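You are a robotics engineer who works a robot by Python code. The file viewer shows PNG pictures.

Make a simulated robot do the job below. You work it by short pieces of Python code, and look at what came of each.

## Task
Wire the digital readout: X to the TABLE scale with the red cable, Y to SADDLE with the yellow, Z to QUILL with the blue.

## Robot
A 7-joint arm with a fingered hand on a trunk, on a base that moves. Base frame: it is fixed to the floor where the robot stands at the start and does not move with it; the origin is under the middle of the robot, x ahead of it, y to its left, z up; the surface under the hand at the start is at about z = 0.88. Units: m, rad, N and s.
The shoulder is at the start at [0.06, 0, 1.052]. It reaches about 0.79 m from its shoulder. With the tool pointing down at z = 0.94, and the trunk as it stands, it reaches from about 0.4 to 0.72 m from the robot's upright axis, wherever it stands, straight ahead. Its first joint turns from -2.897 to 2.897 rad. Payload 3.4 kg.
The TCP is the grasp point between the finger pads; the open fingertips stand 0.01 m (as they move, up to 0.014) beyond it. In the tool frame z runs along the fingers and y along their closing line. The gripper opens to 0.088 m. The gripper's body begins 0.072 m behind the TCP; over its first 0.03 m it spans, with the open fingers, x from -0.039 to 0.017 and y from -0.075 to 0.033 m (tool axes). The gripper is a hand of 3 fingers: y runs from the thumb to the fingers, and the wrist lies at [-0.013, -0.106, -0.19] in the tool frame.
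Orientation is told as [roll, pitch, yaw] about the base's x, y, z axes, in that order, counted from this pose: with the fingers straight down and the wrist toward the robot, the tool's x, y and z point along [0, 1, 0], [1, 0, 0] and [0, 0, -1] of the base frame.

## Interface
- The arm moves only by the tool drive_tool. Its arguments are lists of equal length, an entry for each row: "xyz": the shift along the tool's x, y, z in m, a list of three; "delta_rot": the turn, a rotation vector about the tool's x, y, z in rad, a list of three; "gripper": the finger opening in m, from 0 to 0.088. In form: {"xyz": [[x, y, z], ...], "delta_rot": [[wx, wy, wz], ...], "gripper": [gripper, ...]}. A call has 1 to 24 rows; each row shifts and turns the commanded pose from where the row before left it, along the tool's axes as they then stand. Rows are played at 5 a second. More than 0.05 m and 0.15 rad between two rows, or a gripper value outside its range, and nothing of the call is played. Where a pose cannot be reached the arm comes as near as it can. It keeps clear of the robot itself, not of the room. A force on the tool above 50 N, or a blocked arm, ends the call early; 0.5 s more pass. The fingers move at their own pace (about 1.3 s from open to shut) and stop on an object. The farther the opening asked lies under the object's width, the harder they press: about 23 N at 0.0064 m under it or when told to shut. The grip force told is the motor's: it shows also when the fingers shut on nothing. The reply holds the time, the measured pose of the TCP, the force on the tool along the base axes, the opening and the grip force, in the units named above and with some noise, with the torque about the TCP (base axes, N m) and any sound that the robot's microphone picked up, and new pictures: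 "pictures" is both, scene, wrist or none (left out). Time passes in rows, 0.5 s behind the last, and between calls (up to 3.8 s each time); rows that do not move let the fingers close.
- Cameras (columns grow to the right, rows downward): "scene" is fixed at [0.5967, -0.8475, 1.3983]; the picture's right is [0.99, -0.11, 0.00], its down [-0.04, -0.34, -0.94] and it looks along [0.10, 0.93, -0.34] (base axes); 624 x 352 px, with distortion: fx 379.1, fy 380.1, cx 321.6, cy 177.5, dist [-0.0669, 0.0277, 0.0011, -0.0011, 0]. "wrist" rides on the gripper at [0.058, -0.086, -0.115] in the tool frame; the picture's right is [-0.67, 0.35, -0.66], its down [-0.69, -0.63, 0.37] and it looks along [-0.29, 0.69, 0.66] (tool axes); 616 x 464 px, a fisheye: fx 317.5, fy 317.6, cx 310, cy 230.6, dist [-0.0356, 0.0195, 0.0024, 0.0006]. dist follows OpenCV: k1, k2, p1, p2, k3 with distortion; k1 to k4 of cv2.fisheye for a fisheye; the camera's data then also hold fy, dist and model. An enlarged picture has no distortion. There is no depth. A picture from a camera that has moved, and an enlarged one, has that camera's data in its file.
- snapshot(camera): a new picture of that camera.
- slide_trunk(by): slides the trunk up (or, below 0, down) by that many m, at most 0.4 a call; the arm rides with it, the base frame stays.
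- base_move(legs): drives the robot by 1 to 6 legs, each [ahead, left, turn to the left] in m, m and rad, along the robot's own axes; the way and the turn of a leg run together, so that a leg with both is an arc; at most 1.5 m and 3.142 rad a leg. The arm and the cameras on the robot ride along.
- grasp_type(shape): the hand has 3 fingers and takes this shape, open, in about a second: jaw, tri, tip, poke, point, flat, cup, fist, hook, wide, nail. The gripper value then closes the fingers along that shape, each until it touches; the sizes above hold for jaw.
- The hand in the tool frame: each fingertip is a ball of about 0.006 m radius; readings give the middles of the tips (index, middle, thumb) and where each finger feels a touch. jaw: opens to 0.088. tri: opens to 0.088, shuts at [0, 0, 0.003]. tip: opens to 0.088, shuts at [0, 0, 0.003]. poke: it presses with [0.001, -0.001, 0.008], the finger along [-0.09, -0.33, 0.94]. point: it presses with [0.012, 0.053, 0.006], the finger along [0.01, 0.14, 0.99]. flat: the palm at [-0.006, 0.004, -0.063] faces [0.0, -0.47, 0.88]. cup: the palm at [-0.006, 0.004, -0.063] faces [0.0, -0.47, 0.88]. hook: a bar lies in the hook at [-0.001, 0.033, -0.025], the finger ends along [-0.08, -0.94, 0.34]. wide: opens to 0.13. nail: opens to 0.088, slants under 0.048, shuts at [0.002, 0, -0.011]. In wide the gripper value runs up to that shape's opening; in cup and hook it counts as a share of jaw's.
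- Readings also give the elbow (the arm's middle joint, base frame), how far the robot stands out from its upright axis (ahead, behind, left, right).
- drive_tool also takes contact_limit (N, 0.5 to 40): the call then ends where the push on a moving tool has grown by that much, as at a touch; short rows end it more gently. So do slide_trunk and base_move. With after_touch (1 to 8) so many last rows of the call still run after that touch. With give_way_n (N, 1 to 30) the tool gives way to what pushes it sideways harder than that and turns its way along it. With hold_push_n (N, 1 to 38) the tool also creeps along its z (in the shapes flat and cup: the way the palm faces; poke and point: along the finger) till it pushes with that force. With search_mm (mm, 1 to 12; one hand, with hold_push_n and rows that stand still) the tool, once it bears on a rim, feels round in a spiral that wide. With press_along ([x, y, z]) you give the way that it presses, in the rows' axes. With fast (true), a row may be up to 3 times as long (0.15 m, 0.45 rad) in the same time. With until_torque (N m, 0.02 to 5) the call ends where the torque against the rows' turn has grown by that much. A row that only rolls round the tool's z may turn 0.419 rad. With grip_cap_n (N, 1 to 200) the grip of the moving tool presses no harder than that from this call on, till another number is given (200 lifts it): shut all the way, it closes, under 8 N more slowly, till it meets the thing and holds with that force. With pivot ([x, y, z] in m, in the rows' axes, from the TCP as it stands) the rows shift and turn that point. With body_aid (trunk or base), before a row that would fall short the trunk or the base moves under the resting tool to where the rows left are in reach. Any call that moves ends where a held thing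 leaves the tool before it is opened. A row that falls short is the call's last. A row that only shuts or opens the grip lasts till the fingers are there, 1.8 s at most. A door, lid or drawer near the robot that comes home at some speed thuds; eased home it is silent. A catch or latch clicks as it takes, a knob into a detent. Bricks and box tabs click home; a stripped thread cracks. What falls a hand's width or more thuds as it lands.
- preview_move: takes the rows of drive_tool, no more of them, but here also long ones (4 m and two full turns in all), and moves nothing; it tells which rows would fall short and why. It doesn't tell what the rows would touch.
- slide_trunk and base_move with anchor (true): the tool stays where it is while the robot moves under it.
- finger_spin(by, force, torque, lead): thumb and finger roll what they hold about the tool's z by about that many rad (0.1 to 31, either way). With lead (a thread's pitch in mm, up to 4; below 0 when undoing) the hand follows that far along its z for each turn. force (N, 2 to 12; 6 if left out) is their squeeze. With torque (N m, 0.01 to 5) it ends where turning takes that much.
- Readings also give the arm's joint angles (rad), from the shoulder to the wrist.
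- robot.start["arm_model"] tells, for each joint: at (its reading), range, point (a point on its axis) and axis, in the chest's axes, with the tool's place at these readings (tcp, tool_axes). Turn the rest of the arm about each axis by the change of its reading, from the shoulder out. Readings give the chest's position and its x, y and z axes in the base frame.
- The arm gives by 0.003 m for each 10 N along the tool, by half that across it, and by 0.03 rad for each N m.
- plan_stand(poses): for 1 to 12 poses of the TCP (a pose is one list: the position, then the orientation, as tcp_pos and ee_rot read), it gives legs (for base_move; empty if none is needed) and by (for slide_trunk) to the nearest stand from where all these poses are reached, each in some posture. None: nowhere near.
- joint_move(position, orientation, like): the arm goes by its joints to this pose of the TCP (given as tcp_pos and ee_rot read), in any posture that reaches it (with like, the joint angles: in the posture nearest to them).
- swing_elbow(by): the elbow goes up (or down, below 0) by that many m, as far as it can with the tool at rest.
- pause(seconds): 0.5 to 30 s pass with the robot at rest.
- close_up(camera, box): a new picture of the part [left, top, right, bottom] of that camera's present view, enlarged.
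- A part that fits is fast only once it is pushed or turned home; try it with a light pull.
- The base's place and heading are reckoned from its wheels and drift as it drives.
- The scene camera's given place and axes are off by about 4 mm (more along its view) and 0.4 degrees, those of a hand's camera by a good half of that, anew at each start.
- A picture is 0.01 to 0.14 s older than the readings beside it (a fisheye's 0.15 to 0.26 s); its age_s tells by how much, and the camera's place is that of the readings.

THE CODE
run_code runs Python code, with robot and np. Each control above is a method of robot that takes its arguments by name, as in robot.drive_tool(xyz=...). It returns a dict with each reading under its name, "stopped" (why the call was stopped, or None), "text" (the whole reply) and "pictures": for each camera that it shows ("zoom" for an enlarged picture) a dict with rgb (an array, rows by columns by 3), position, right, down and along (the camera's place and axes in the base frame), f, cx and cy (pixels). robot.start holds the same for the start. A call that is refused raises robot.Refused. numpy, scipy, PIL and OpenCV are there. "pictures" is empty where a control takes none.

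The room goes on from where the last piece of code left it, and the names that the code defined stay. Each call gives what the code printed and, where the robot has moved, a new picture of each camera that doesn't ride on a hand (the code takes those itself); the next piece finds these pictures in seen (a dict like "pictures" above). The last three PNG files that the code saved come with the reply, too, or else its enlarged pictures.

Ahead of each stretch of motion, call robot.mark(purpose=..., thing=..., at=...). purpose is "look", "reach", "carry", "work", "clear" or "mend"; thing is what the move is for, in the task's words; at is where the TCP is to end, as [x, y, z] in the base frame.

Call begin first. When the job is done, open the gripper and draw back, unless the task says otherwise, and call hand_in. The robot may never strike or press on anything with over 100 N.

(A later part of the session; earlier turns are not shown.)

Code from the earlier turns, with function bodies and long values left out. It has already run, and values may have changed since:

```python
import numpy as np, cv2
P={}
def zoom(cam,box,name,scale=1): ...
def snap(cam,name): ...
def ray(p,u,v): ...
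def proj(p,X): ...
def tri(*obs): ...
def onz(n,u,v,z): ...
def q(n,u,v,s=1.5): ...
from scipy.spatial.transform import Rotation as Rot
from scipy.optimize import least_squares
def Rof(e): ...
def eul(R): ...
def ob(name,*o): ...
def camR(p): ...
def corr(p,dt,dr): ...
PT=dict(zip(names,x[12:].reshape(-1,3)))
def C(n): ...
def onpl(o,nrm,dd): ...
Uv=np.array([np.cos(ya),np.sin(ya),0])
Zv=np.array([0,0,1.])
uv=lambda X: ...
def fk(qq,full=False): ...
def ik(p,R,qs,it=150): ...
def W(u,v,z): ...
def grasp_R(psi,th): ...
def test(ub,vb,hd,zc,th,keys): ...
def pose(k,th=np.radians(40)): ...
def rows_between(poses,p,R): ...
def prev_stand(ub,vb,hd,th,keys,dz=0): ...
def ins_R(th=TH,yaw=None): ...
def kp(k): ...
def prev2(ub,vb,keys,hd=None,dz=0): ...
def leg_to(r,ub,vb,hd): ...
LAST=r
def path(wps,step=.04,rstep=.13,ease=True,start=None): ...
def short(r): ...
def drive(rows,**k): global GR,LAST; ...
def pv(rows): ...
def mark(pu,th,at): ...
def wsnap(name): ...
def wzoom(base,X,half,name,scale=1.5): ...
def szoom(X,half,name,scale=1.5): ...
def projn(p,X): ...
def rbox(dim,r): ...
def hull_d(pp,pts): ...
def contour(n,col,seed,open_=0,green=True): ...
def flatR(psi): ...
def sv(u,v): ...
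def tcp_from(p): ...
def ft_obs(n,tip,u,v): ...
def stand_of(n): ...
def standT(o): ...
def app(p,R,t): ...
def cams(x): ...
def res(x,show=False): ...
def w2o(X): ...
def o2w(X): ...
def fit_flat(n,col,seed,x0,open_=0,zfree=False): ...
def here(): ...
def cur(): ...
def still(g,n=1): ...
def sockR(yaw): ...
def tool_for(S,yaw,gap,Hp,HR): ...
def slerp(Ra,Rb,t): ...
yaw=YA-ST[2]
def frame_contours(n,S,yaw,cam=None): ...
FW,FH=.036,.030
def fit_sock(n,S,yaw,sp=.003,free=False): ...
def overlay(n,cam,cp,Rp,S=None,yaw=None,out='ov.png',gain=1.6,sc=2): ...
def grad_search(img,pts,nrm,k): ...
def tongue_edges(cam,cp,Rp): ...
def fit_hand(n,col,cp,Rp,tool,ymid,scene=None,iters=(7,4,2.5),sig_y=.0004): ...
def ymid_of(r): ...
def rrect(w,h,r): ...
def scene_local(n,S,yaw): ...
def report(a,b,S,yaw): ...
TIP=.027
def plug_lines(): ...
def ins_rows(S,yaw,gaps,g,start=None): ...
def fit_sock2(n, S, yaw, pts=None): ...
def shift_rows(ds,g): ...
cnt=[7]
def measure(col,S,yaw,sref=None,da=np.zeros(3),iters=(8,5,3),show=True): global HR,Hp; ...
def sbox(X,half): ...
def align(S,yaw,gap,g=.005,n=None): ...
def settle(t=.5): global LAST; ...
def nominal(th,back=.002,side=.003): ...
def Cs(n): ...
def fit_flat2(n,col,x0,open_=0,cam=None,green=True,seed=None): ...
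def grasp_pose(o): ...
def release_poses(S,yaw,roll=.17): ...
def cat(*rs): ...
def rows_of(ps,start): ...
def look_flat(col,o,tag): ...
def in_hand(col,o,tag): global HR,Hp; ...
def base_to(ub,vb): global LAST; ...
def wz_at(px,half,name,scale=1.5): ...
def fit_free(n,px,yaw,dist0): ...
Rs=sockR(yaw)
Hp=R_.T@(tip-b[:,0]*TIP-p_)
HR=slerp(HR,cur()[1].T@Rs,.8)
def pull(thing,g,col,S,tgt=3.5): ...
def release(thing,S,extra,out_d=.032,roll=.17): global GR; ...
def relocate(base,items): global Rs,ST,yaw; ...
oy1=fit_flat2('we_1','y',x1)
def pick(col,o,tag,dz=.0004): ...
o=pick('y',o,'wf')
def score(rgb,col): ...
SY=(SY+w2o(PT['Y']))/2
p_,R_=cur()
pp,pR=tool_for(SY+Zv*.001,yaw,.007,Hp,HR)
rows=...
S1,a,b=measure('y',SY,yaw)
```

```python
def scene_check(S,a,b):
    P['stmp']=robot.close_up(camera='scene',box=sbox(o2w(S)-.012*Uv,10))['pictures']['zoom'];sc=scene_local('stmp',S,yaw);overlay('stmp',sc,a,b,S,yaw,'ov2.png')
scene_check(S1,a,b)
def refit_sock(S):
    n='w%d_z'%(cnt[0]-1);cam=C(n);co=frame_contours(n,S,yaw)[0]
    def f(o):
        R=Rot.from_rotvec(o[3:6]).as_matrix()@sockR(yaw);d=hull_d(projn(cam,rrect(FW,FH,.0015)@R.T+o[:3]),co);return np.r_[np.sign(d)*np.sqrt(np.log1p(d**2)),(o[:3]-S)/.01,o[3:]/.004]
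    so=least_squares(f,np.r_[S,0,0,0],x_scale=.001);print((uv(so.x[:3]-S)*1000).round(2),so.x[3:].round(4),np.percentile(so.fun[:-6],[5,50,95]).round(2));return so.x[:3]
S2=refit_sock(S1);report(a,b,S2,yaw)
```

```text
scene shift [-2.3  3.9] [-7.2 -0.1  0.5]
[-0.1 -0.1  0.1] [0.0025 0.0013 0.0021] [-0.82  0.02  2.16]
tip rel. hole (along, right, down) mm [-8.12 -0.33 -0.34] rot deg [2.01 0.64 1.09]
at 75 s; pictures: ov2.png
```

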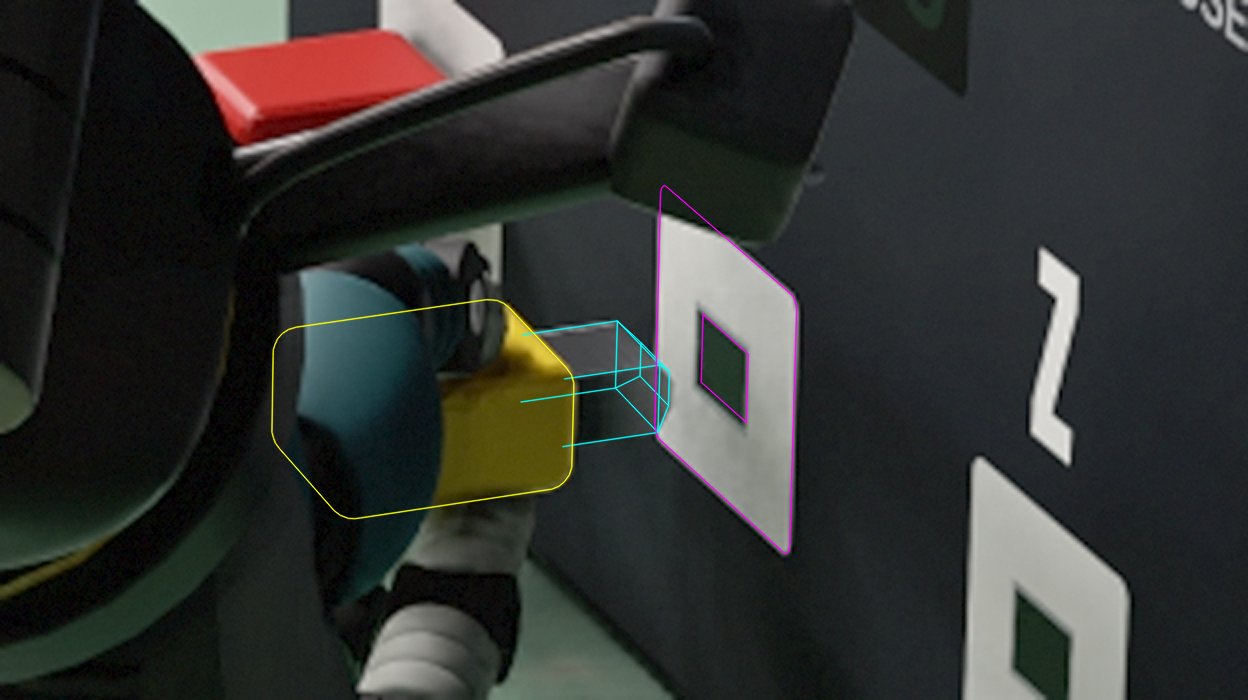

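```python
def soften(k=.8):
    global Hp,HR
    p_,R_=cur();a=p_+R_@Hp;b=R_@HR;tip=a+b[:,0]*TIP
    b=slerp(Rs,b,k);HR=R_.T@b;Hp=R_.T@(tip-b[:,0]*TIP-p_)
def insert(thing,col,S,g,gaps):
    global HR
    soften();mark('work',thing,tool_for(S,yaw,-.013,Hp,HR)[0]);u0=np.array(LAST['tcp_pos'])@Rs[:,0];p_,R_=cur();d0=(p_+R_@(Hp+HR[:,0]*TIP)-S)@Rs[:,0]
    r=drive(ins_rows(S,yaw,gaps,g),contact_limit=5);dep=d0+np.array(r['tcp_pos'])@Rs[:,0]-u0;print('depth by travel',dep)
    if dep>.0045:
        F=-np.array(r['contact_force'])@Rs[:,0];trav=(.013-dep)+(14-F)/1.7*.001;print('travel',trav)
        r=drive(shift_rows([Rs[:,0]*trav/8]*8,g),contact_limit=18)
        return r,True
    return r,False
r,ok=insert('yellow cable plug into socket Y','y',S1,.005,[.005,.002,-.001,-.003,-.005,-.007,-.009,-.011])
S2,a,b=measure('y',S1,yaw,da=-Uv*.002)
```

```text
t 76.9 stopped stopped in row 8: the force on the tool changed by as much as was asked; the commanded pose now lies on the row's line, as far along as the tool got | tcp [0.7542, 0.2524, 0.9275] uv [0.7941 0.0431 0.9275] rot [-0.977, 1.513, -2.996] | F(uvz) [-0.6 -1.4 -0.3] M [-0.05, -0.01, 0.01] | w 0.0113 gf 17.1
   fingertips: [[0.0042, 0.011, 0.0029], [-0.0087, 0.0121, 0.0027], [-0.0003, -0.0106, 0.0013]]
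   touch: [[0.0037, 0.0084, 0.003], [-0.0091, 0.0084, 0.0018], [-0.0002, -0.0072, 0.002]]
   joint angles: [0.424, 0.897, 0.756, 1.576, 0.515, 0.278, 1.773]
   joints allow a turn about the tool's z of: [2.094, -6.283]
   stopped in row 8: the force on the tool changed by as much as was asked; the commanded pose now lies on the row's line, as far along as the tool got
depth by travel 0.005536165014611405
travel 0.015362480273372312
t 78.8 stopped None | tcp [0.7635, 0.255, 0.9265] uv [0.8038 0.0432 0.9265] rot [-0.926, 1.516, -2.932] | F(uvz) [-12.6  -1.3  -1.5] M [0.0, 0.02, 0.04] | w 0.0107 gf 17.1
   fingertips: [[0.0031, 0.0108, 0.0031], [-0.0087, 0.0121, 0.0027], [-0.0024, -0.0107, 0.0016]]
   touch: [[0.0032, 0.0081, 0.003], [-0.0091, 0.0083, 0.003], [-0.0023, -0.007, 0.0025]]
   joint angles: [0.387, 0.922, 0.719, 1.504, 0.503, 0.319, 1.784]
   joints allow a turn about the tool's z of: [1.92, -6.283]
   heard: snap
w24_z sock d(uvz mm) [ 1.7 -0.6  1.6] rot [0.0002 0.0006 0.0024]
plug shift [-0.26 -0.25  0.18] rot deg [-2.04 -0.44 -1.41] edges [0.7, 1.2, 0.2]
plug shift [-0.    0.02 -0.  ] rot deg [-0.17  0.04  0.03] edges [0.7, 1.1, 0.9]
tip rel. hole (along, right, down) mm [13.99 -1.    2.97] rot deg [-2.41 -0.2  -1.62]
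Hp [-0.0042  0.0008  0.0032] tcp uv [0.8046 0.0418 0.925 ]
at 79 s; pictures: scene, w24.png, ov.png
```

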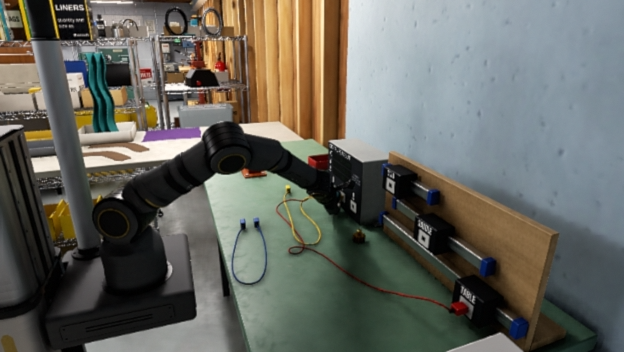

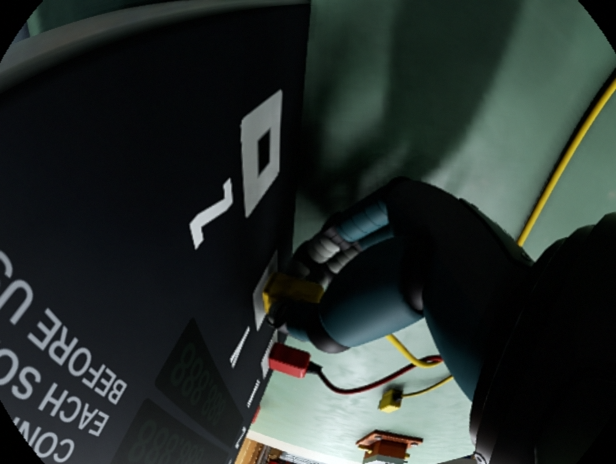

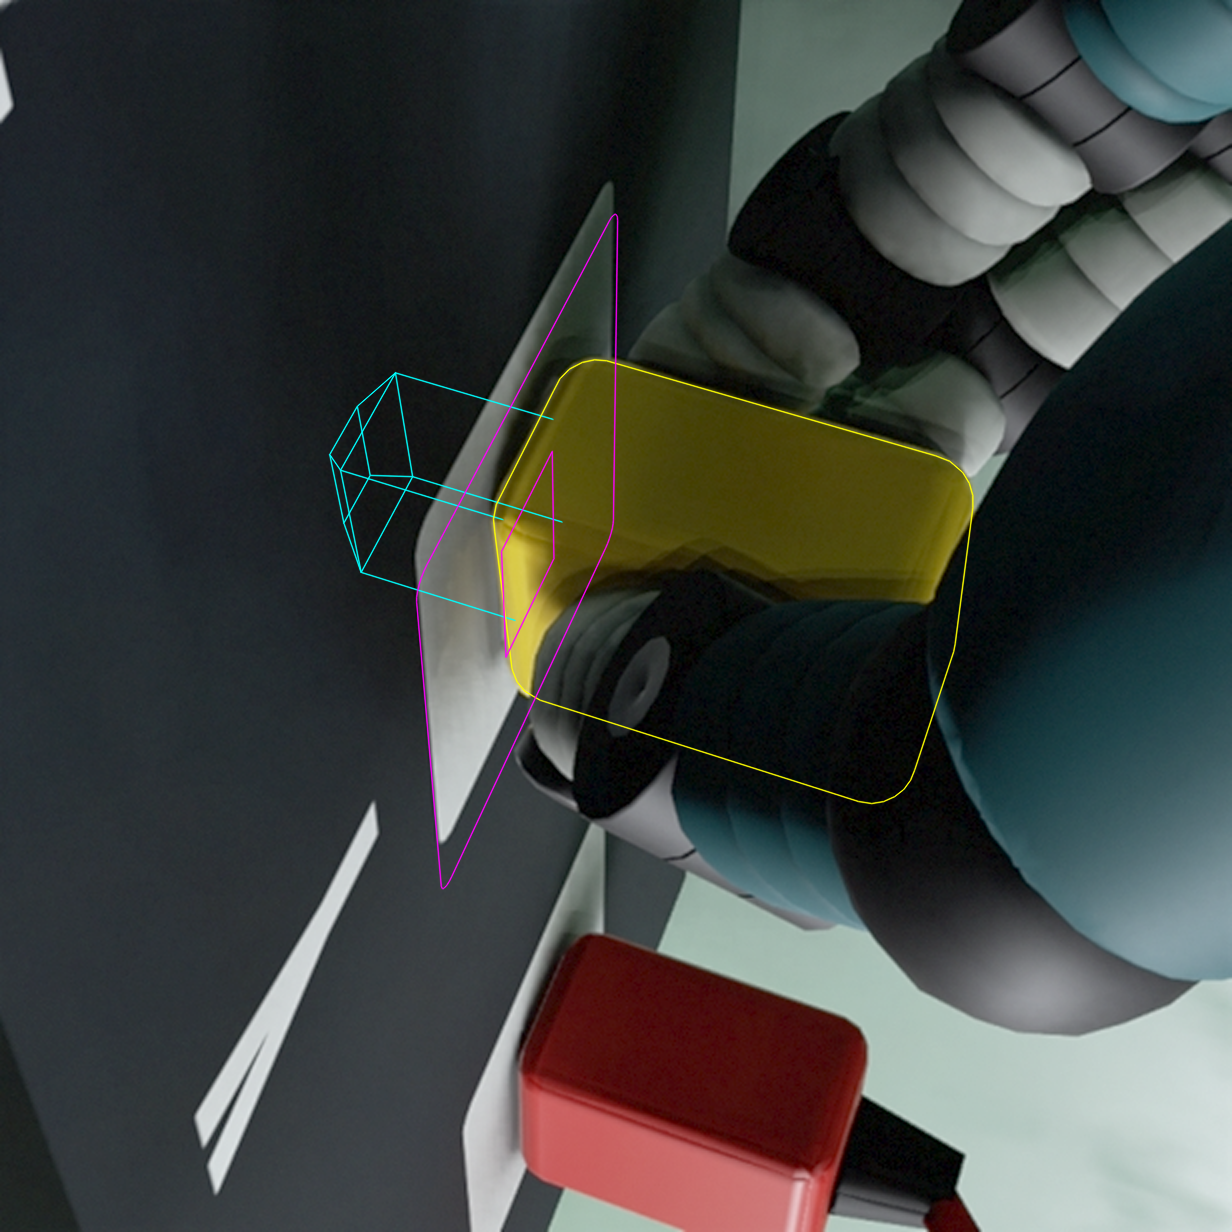

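```python
S2,a,b=pull('yellow plug in socket Y',.005,'y',S1)
zoom('scene',[260,165,380,275],'s_c',1.5)
```

```text
back 0.009458340397304046
t 80.3 stopped None | tcp [0.7601, 0.2544, 0.926] uv [0.8004 0.0435 0.926 ] rot [-0.916, 1.518, -2.931] | F(uvz) [ 1.3  1.2 -2.1] M [-0.04, -0.08, 0.0] | w 0.0101 gf 11.7
   mean force: [0.25, 1.3, -1.58]
   fingertips: [[0.0053, 0.0109, 0.0023], [-0.0087, 0.0121, 0.0027], [0.0004, -0.0107, 0.0021]]
   touch: [[0.0051, 0.0079, 0.0033], [-0.0086, 0.0073, 0.0034], [0.0015, -0.0072, 0.0021]]
   joint angles: [0.403, 0.909, 0.737, 1.539, 0.511, 0.293, 1.773]
   joints allow a turn about the tool's z of: [2.094, -6.283]
pull N 0.5701779061765042
w25_z sock d(uvz mm) [ 0.4 -3.   1.5] rot [ 0.0019  0.0015 -0.0002]
plug shift [-0.47  0.28  0.18] rot deg [0.11 0.3  2.12] edges [-0.1, -0.1, -0.1]
plug shift [-0.   -0.01 -0.  ] rot deg [ 0.04  0.1  -0.  ] edges [-1.3, -0.4, -0.2]
tip rel. hole (along, right, down) mm [13.9  -2.65  1.31] rot deg [-2.36  0.44  0.87]
Hp [-0.0021  0.0009  0.0046] tcp uv [0.8006 0.0426 0.9264]
at 80 s; pictures: scene, w25.png, ov.png, s_c.png
```

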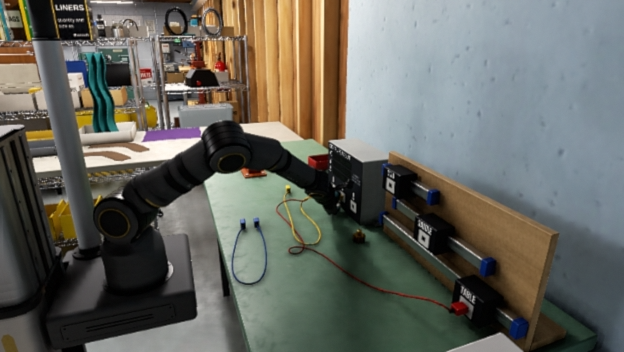

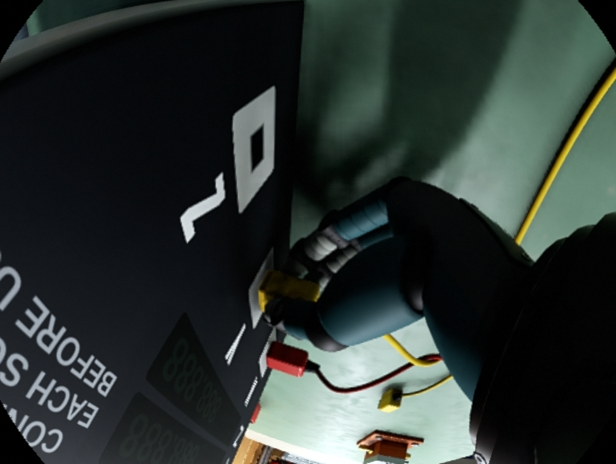

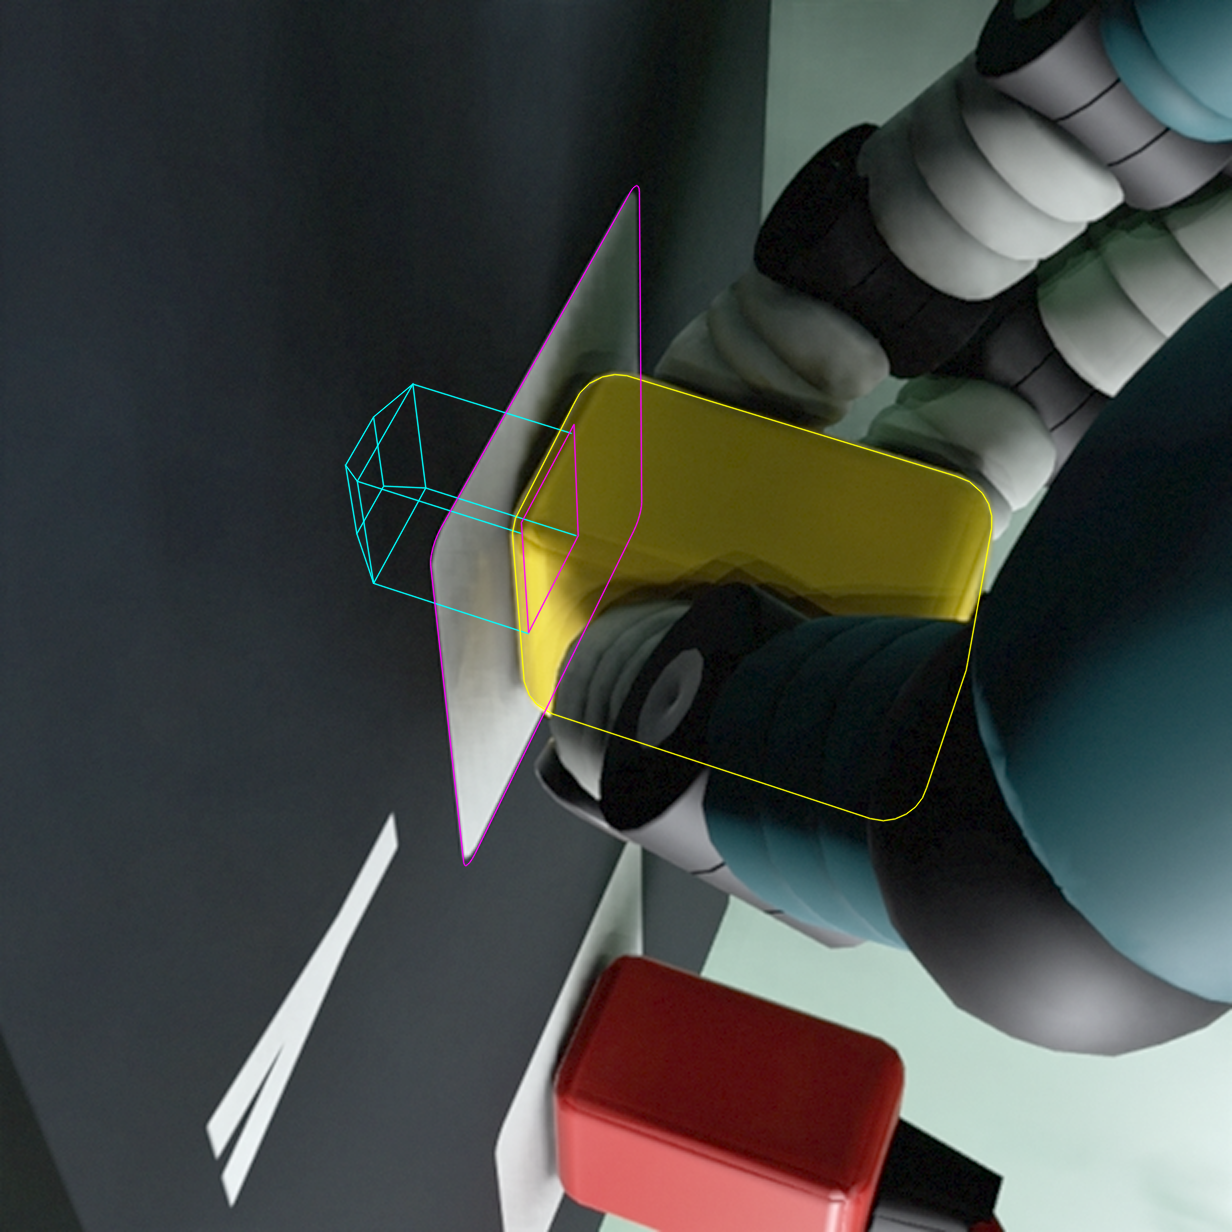

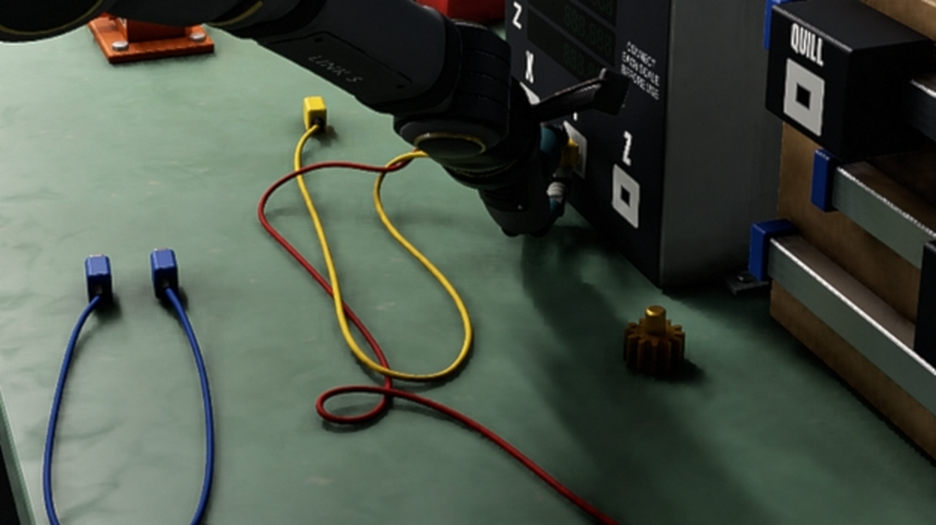

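```python
r=drive(shift_rows([-Rs[:,0]*.0025,np.zeros(3),np.zeros(3),np.zeros(3)],.005));F=np.array(r['mean force'])@Rs[:,0];print('pull',F)
S2,a,b=measure('y',S2,yaw,da=Uv*.001)
szoom(PT['y1'],12,'s_y1');fit_flat2('s_y1','y',oy1,9);print(oy1)
```

```text
t 81.3 stopped None | tcp [0.7599, 0.2541, 0.9264] uv [0.8001 0.0433 0.9264] rot [-0.909, 1.519, -2.927] | F(uvz) [ 5.5  1.7 -1.5] M [-0.01, -0.06, -0.04] | w 0.0096 gf 17.1
   mean force: [4.44, 2.59, -1.38]
   fingertips: [[0.0029, 0.011, 0.0031], [-0.0087, 0.0121, 0.0027], [0.0004, -0.0107, 0.0021]]
   touch: [[0.003, 0.0084, 0.0033], [-0.0094, 0.0084, 0.0035], [0.0007, -0.0071, 0.0021]]
   joint angles: [0.408, 0.904, 0.74, 1.548, 0.515, 0.286, 1.772]
   joints allow a turn about the tool's z of: [2.094, -6.283]
pull 4.950138459125524
w26_z sock d(uvz mm) [-0.  -0.4 -0.2] rot [ 0.0011  0.0004 -0.0057]
plug shift [-0.53 -0.19  0.05] rot deg [ 0.84 -1.44 -0.06] edges [0.2, -0.5, -0.5]
plug shift [-0.   -0.04  0.  ] rot deg [ 0.35 -0.17 -0.19] edges [0.3, -0.9, -0.5]
tip rel. hole (along, right, down) mm [13.78 -2.91  1.64] rot deg [-1.13 -1.2   0.85]
Hp [-0.0019  0.0009  0.0051] tcp uv [0.8    0.0422 0.9268]
s_y1 [0.6015 0.4273] deg 94.2 [-0.7 -0.1  0.4]
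[0.60278744 0.42736147 1.67027537]
at 81 s; pictures: scene, w26.png, ov.png, s_y1.png
```

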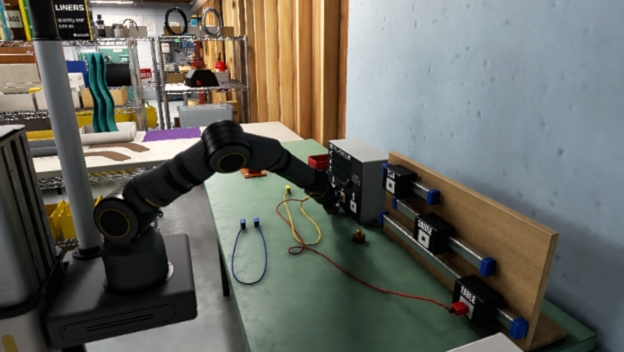

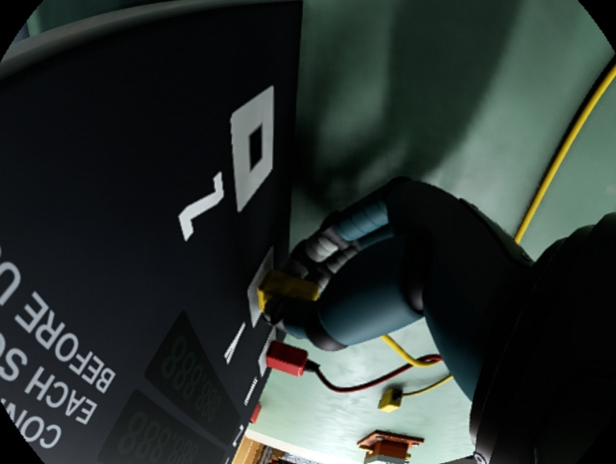

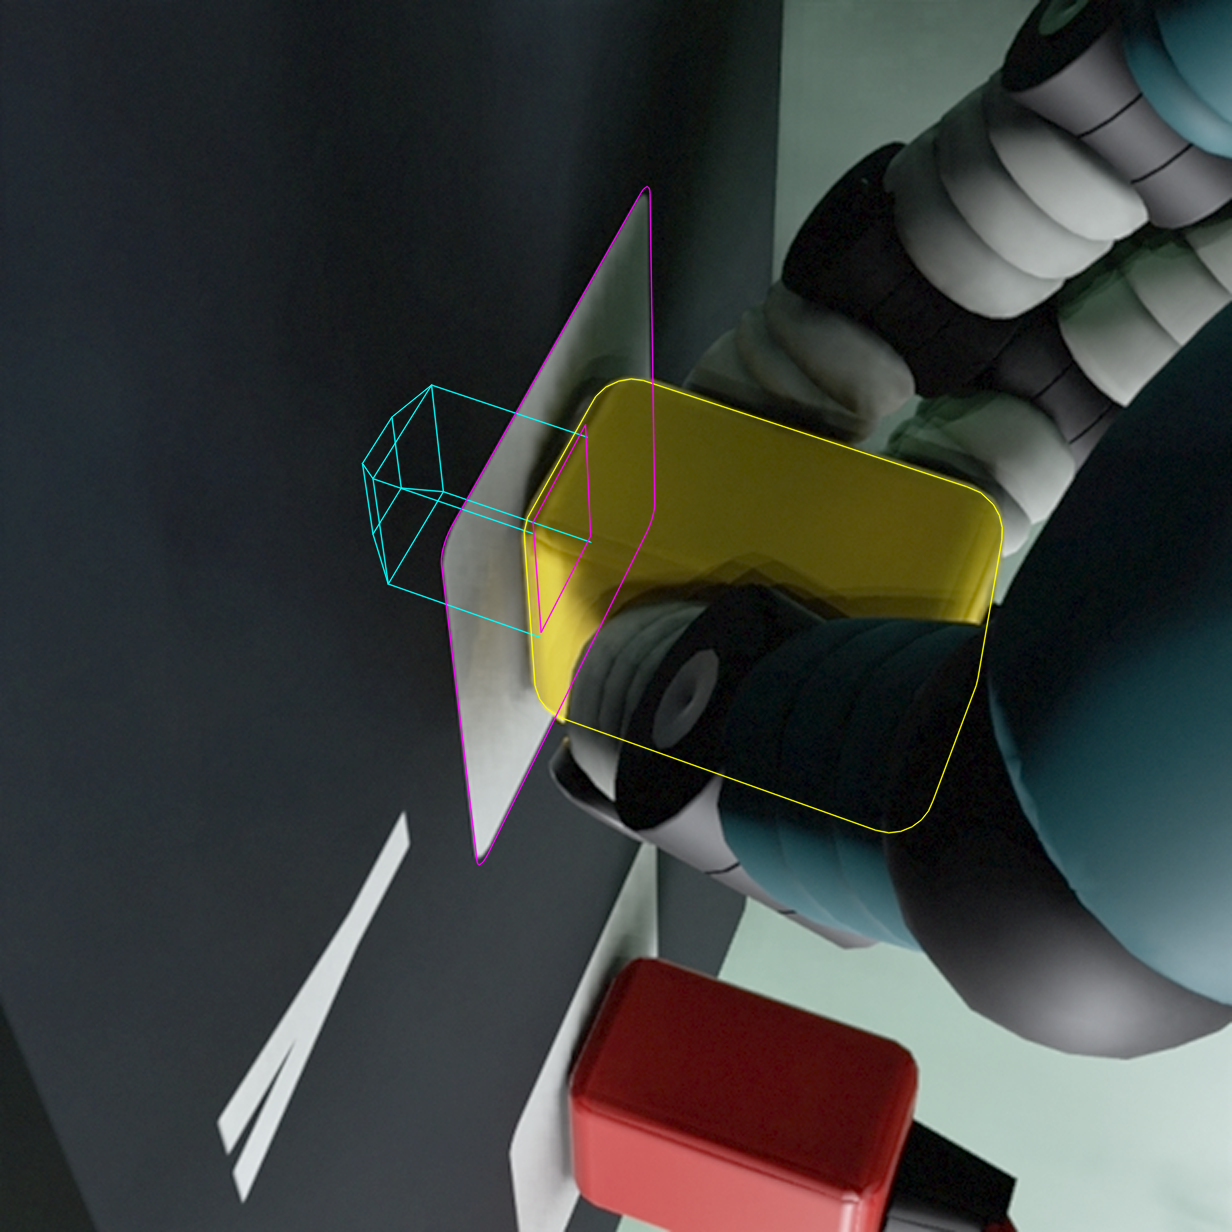

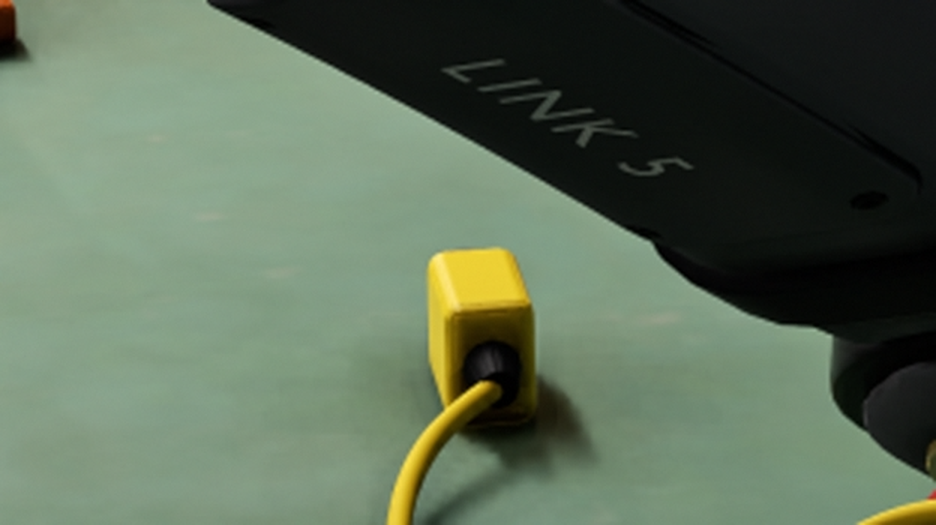

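```python
d12=w2o(PT['y1'])-w2o(PT['y2']);d12[2]=0;d12-=flatR(o[2])[:,2]*.0008
F_=flatR(o[2]);gp=np.array([.64515,.43165,.8962])+d12-F_[:,0]*.0009-F_[:,2]*.0007;gR=Rof([0.735,0.004,0.102]);print(gp,oy1)
release('yellow cable plug in socket Y',S2,lambda p,R:[(p+W(-.014,-.012,.025),slerp(R,gR,.04),.026)])
def rd(): return np.array(LAST['tcp_pos'],float),Rof(LAST['ee_rot'])
p_,R_=rd();GR=.026
rows=cat(path([(W(.725,.04,1.005),slerp(R_,gR,.35),.027),(W(.695,.20,.98),slerp(R_,gR,.9),.027),(gp+Zv*.03,gR,.027),(gp,gR,.027)],step=.03,start=(p_,R_)),still(.027));pv(rows)
mark('reach','second yellow cable plug',gp)
drive(rows)
o=look_flat('y',oy1,'wh')
```

```text
[0.60451688 0.42664771 0.8962    ] [0.60278744 0.42736147 1.67027537]
8 rows: every row is in reach
t 83.4 stopped None | tcp [0.742, 0.2072, 0.9577] uv [0.7704 0.0028 0.9577] rot [0.66, 1.361, -1.316] | F(uvz) [ 0.2 -1.2  0.7] M [-0.02, -0.01, 0.0] | w 0.0249 gf 0.1
   fingertips: [[0.0055, 0.0186, 0.0031], [-0.0101, 0.0182, 0.0034], [-0.0003, -0.0188, 0.0026]]
   joint angles: [0.408, 0.628, 0.623, 1.709, 0.473, 0.351, 1.784]
   joints allow a turn about the tool's z of: [2.269, -6.283]
19 rows: every row is in reach
t 87.3 stopped None | tcp [0.6049, 0.4272, 0.8959] uv [0.6966 0.2513 0.8959] rot [0.736, 0.01, 0.102] | F(uvz) [0.  0.4 0.6] M [0.01, -0.02, 0.01] | w 0.0268 gf 0.0
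   fingertips: [[0.0048, 0.0195, 0.0026], [-0.0099, 0.0186, 0.0026], [-0.0004, -0.0199, 0.0033]]
   joint angles: [-0.871, 0.759, -0.255, 1.593, -0.155, -0.119, 1.351]
   joints allow a turn about the tool's z of: [1.396, -2.269]
wh_z [0.6002 0.425 ] deg 95.6 [-10.7  -0.2   0.6]
tcp rel plug (along, up, toward fingers) mm [1.4 7.7 3.7] yaw diff -0.4
at 87 s; pictures: scene, wh.png, wh_z.png
```

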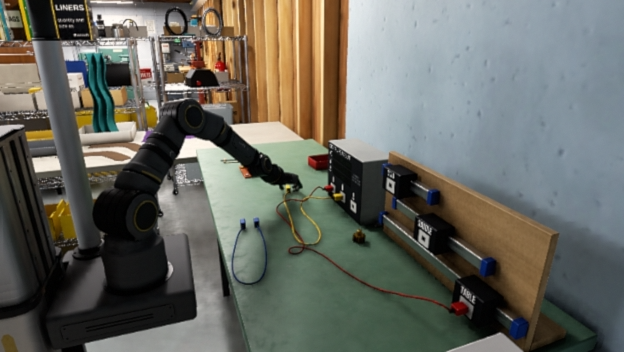

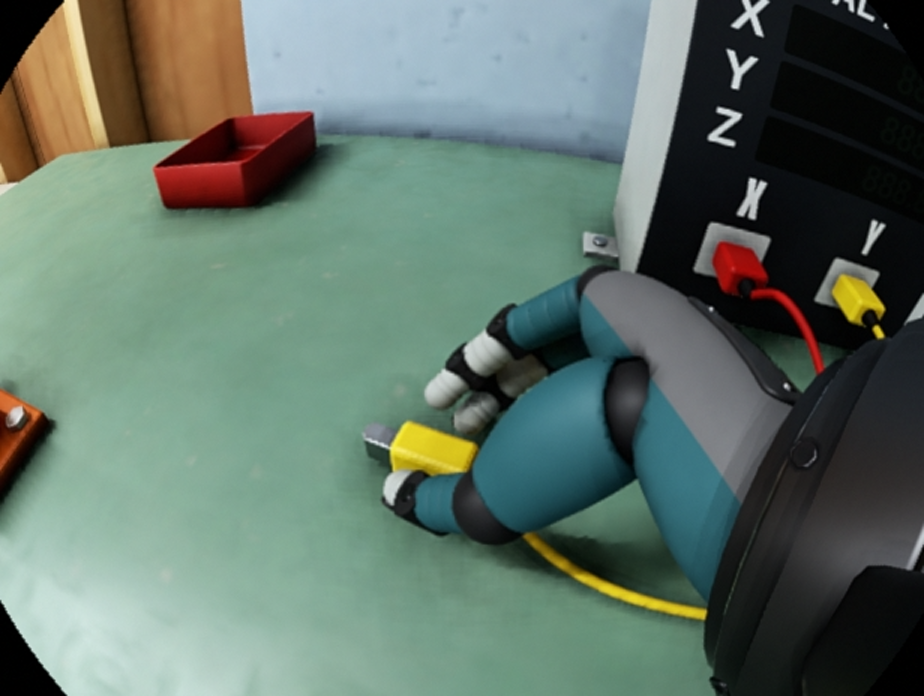

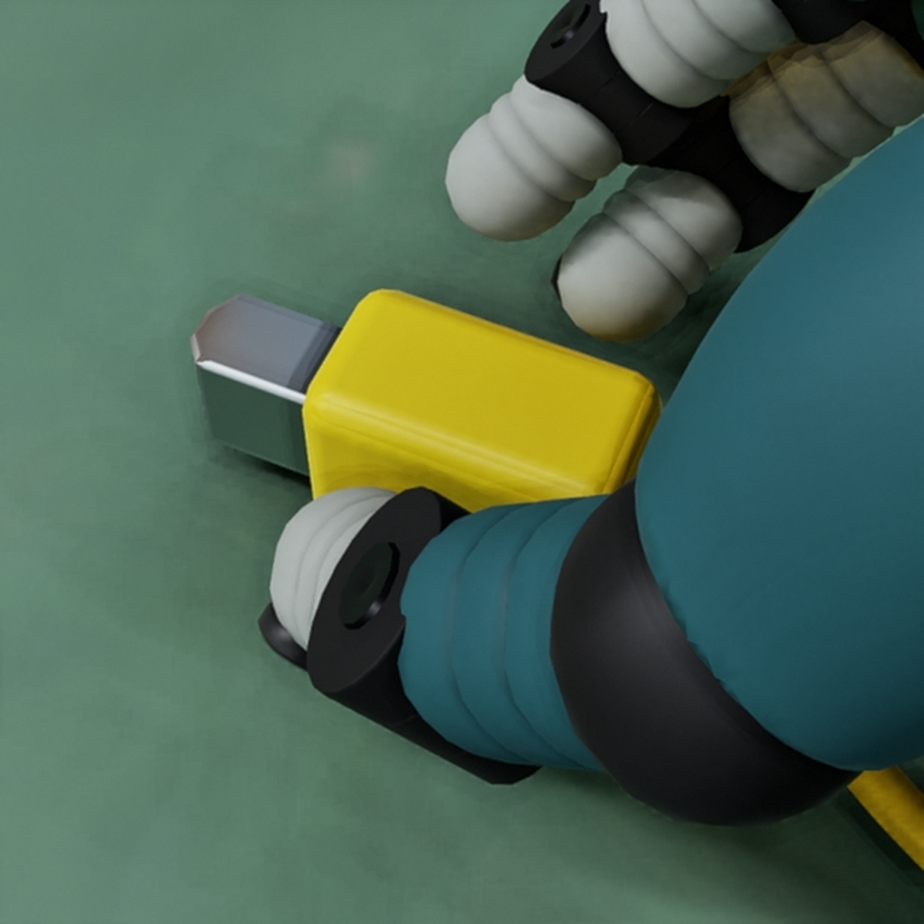

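```python
szoom(gp,18,'s_g')
p_,R_=tcp_from(P['wh']);fit_flat('wh_z','y',(480,380),o,zfree=True);print(p_,LAST['tcp_pos'])
fit_flat('wf_z','y',(480,340),[.6429,.433,1.67],zfree=True);print(tcp_from(P['wf'])[0])
```

```text
wh_z [0.6033 0.4275 1.6712 0.8856] deg 95.8 [-9.2   0.01  0.35]
[0.60369408 0.42681967 0.89844783] [0.6049, 0.4272, 0.8959]
wf_z [0.6433 0.4332 1.675  0.89  ] deg 96.0 [-3.6  -0.03  0.59]
[0.64377203 0.43202528 0.8972844 ]
at 87 s; pictures: s_g.png
```

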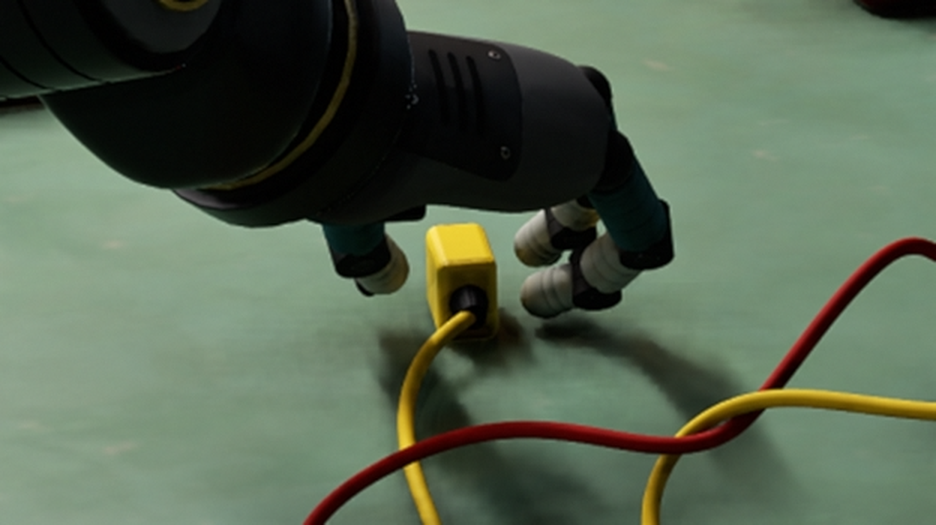

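```python
drive(still(.005),grip_cap_n=17)
in_hand('y',oy1,'wi')
```

```text
t 88.3 stopped None | tcp [0.6049, 0.4273, 0.8961] uv [0.6966 0.2514 0.8961] rot [0.736, 0.01, 0.102] | F(uvz) [0.5 0.2 0. ] M [-0.01, 0.05, 0.02] | w 0.0113 gf 16.8
   mean force: [-0.02, -0.01, -0.16]
   fingertips: [[0.0053, 0.0107, 0.0031], [-0.0091, 0.0107, 0.0028], [-0.0006, -0.0123, 0.0013]]
   touch: [[0.0056, 0.0069, 0.0028], [-0.0098, 0.0079, 0.0026], [-0.0005, -0.0083, 0.0019]]
   joint angles: [-0.871, 0.759, -0.255, 1.592, -0.155, -0.117, 1.351]
   joints allow a turn about the tool's z of: [1.396, -2.269]
plug shift [1.   2.6  0.48] rot deg [-2.27  2.53  1.18] edges [0.0, 0.5, -1.7]
plug shift [ 0.02 -0.    0.02] rot deg [-0.22  0.14  0.24] edges [0.2, 0.4, -1.6]
Hp [-0.0024 -0.0003  0.0049] tcp in plug frame [-1.4  5.3  0.5] theta 40.8 [-0.043 -0.053  0.998]
at 88 s; pictures: scene, wi.png, wi_z.png, ov.png
```

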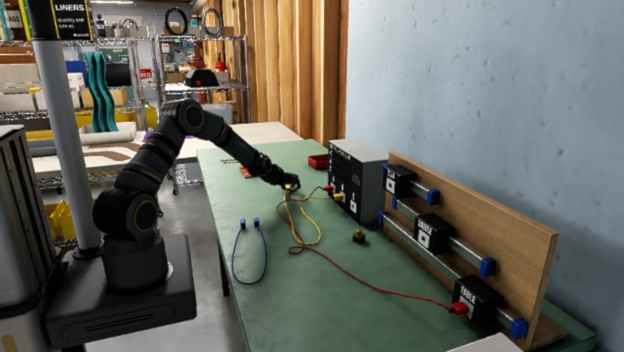

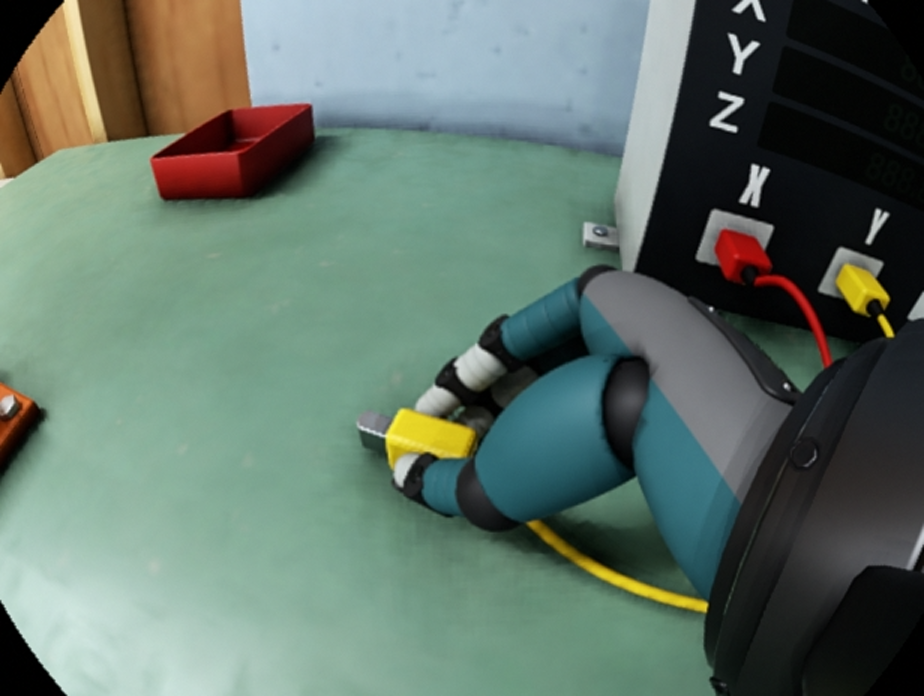

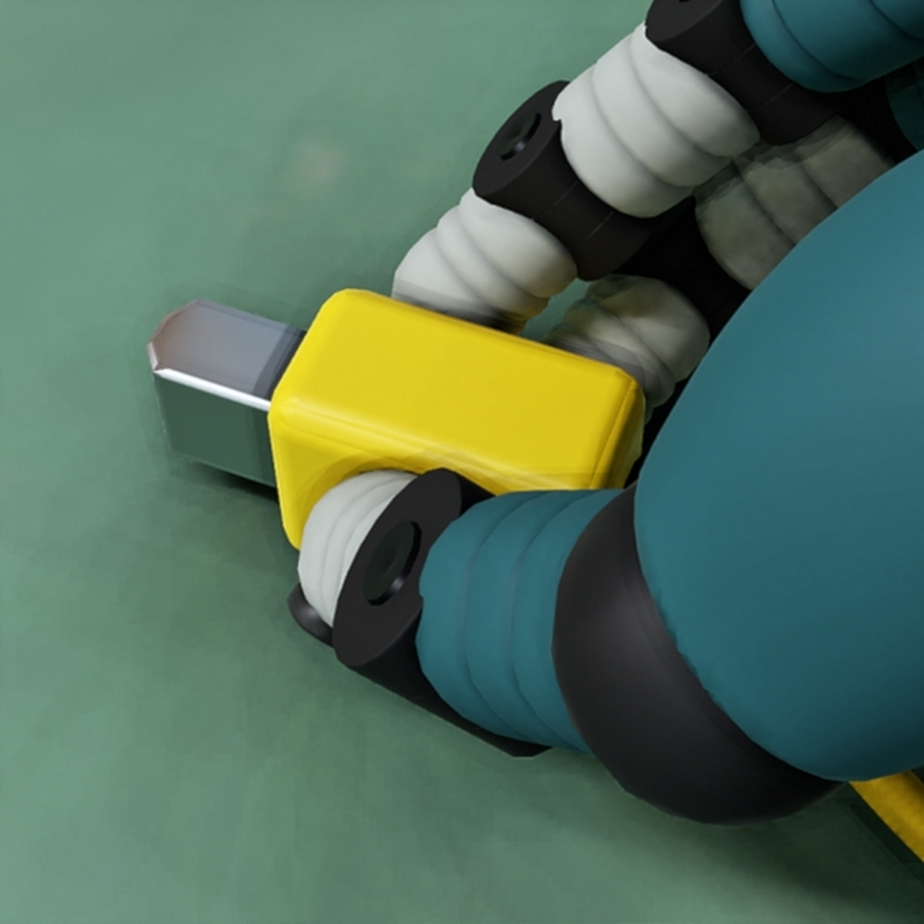

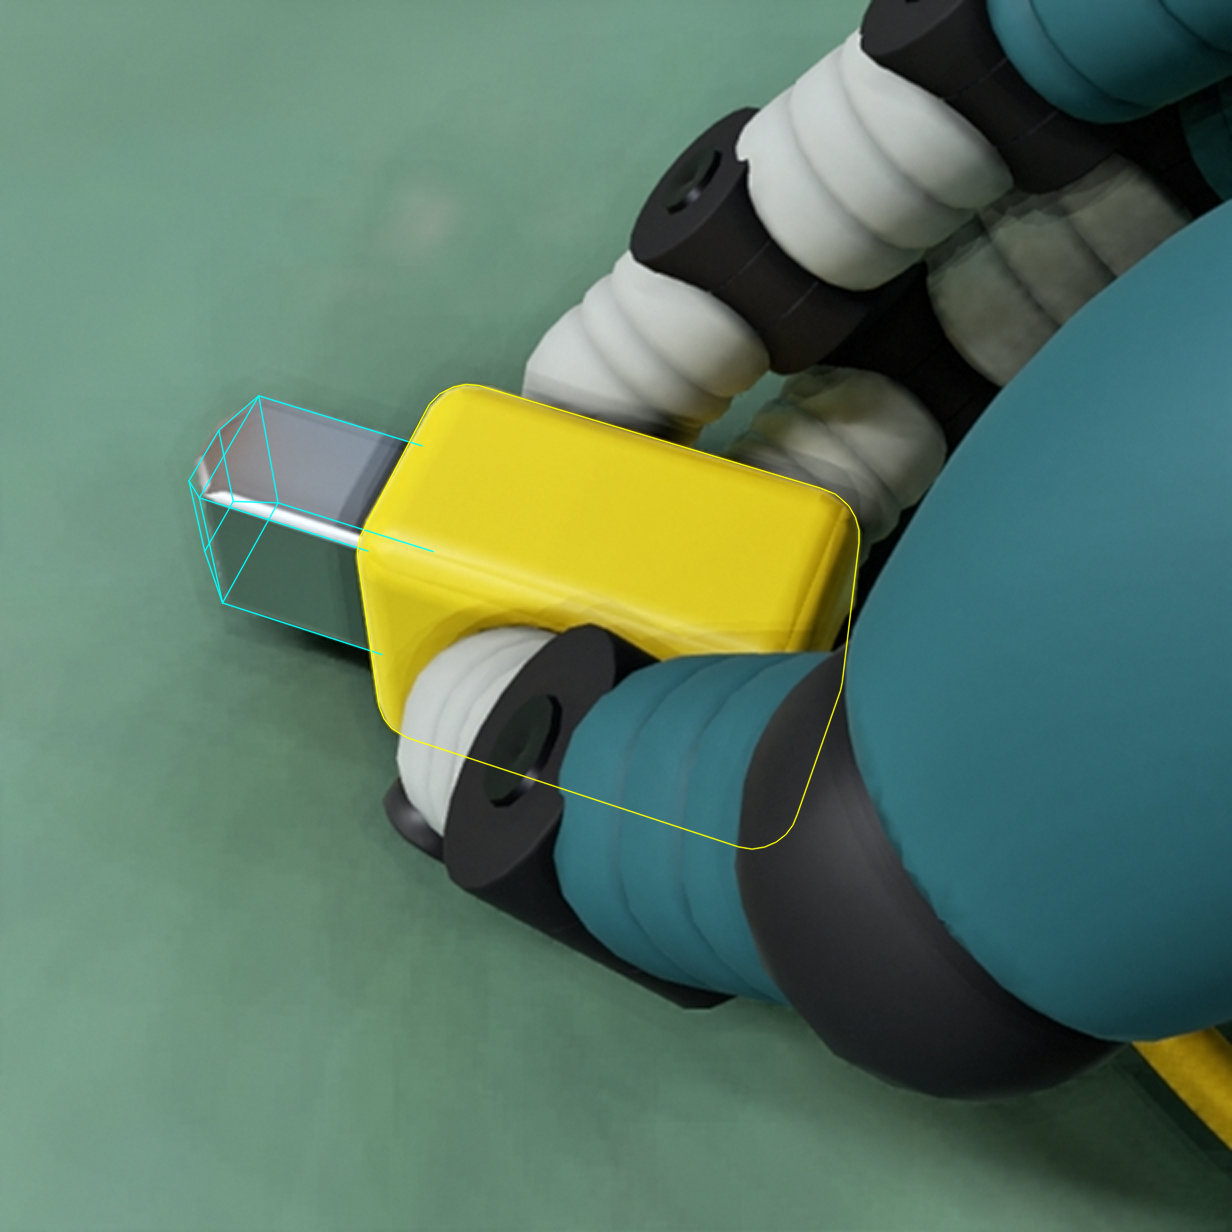

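```python
GR=.005
p_,R_=cur();tR=sockR(yaw)@HR.T
rows=path([(p_+W(-.003,-.008,.05),slerp(R_,tR,.04),.005),(W(.675,.13,1.05),slerp(R_,tR,.45),.005),(W(.69,-.10,1.06),tR,.005)],step=.032);pv(rows)
mark('carry','second yellow cable plug to SADDLE socket',tool_for(w2o(PT['S']),yaw,-.013,Hp,HR)[0])
drive(rows)
zoom('scene',[240,150,400,275],'s_c',1.5);wsnap('wj')
```

```text
19 rows: every row is in reach
t 92.8 stopped None | tcp [0.6928, 0.0869, 1.0598] uv [ 0.691  -0.1001  1.0598] rot [-1.768, 1.507, 2.489] | F(uvz) [-0.1  0.   0. ] M [0.0, 0.01, 0.0] | w 0.0095 gf 16.8
   fingertips: [[0.0053, 0.0107, 0.0031], [-0.0091, 0.0107, 0.0028], [0.0011, -0.0112, 0.0018]]
   touch: [[0.0045, 0.0071, 0.0024], [-0.0092, 0.0066, 0.0029], [0.0011, -0.0082, 0.0022]]
   joint angles: [0.976, 0.225, 0.777, 1.983, 1.011, 0.827, 1.415]
   joints allow a turn about the tool's z of: [2.269, -0.698]
at 93 s; pictures: scene, s_c.png, wj.png
```

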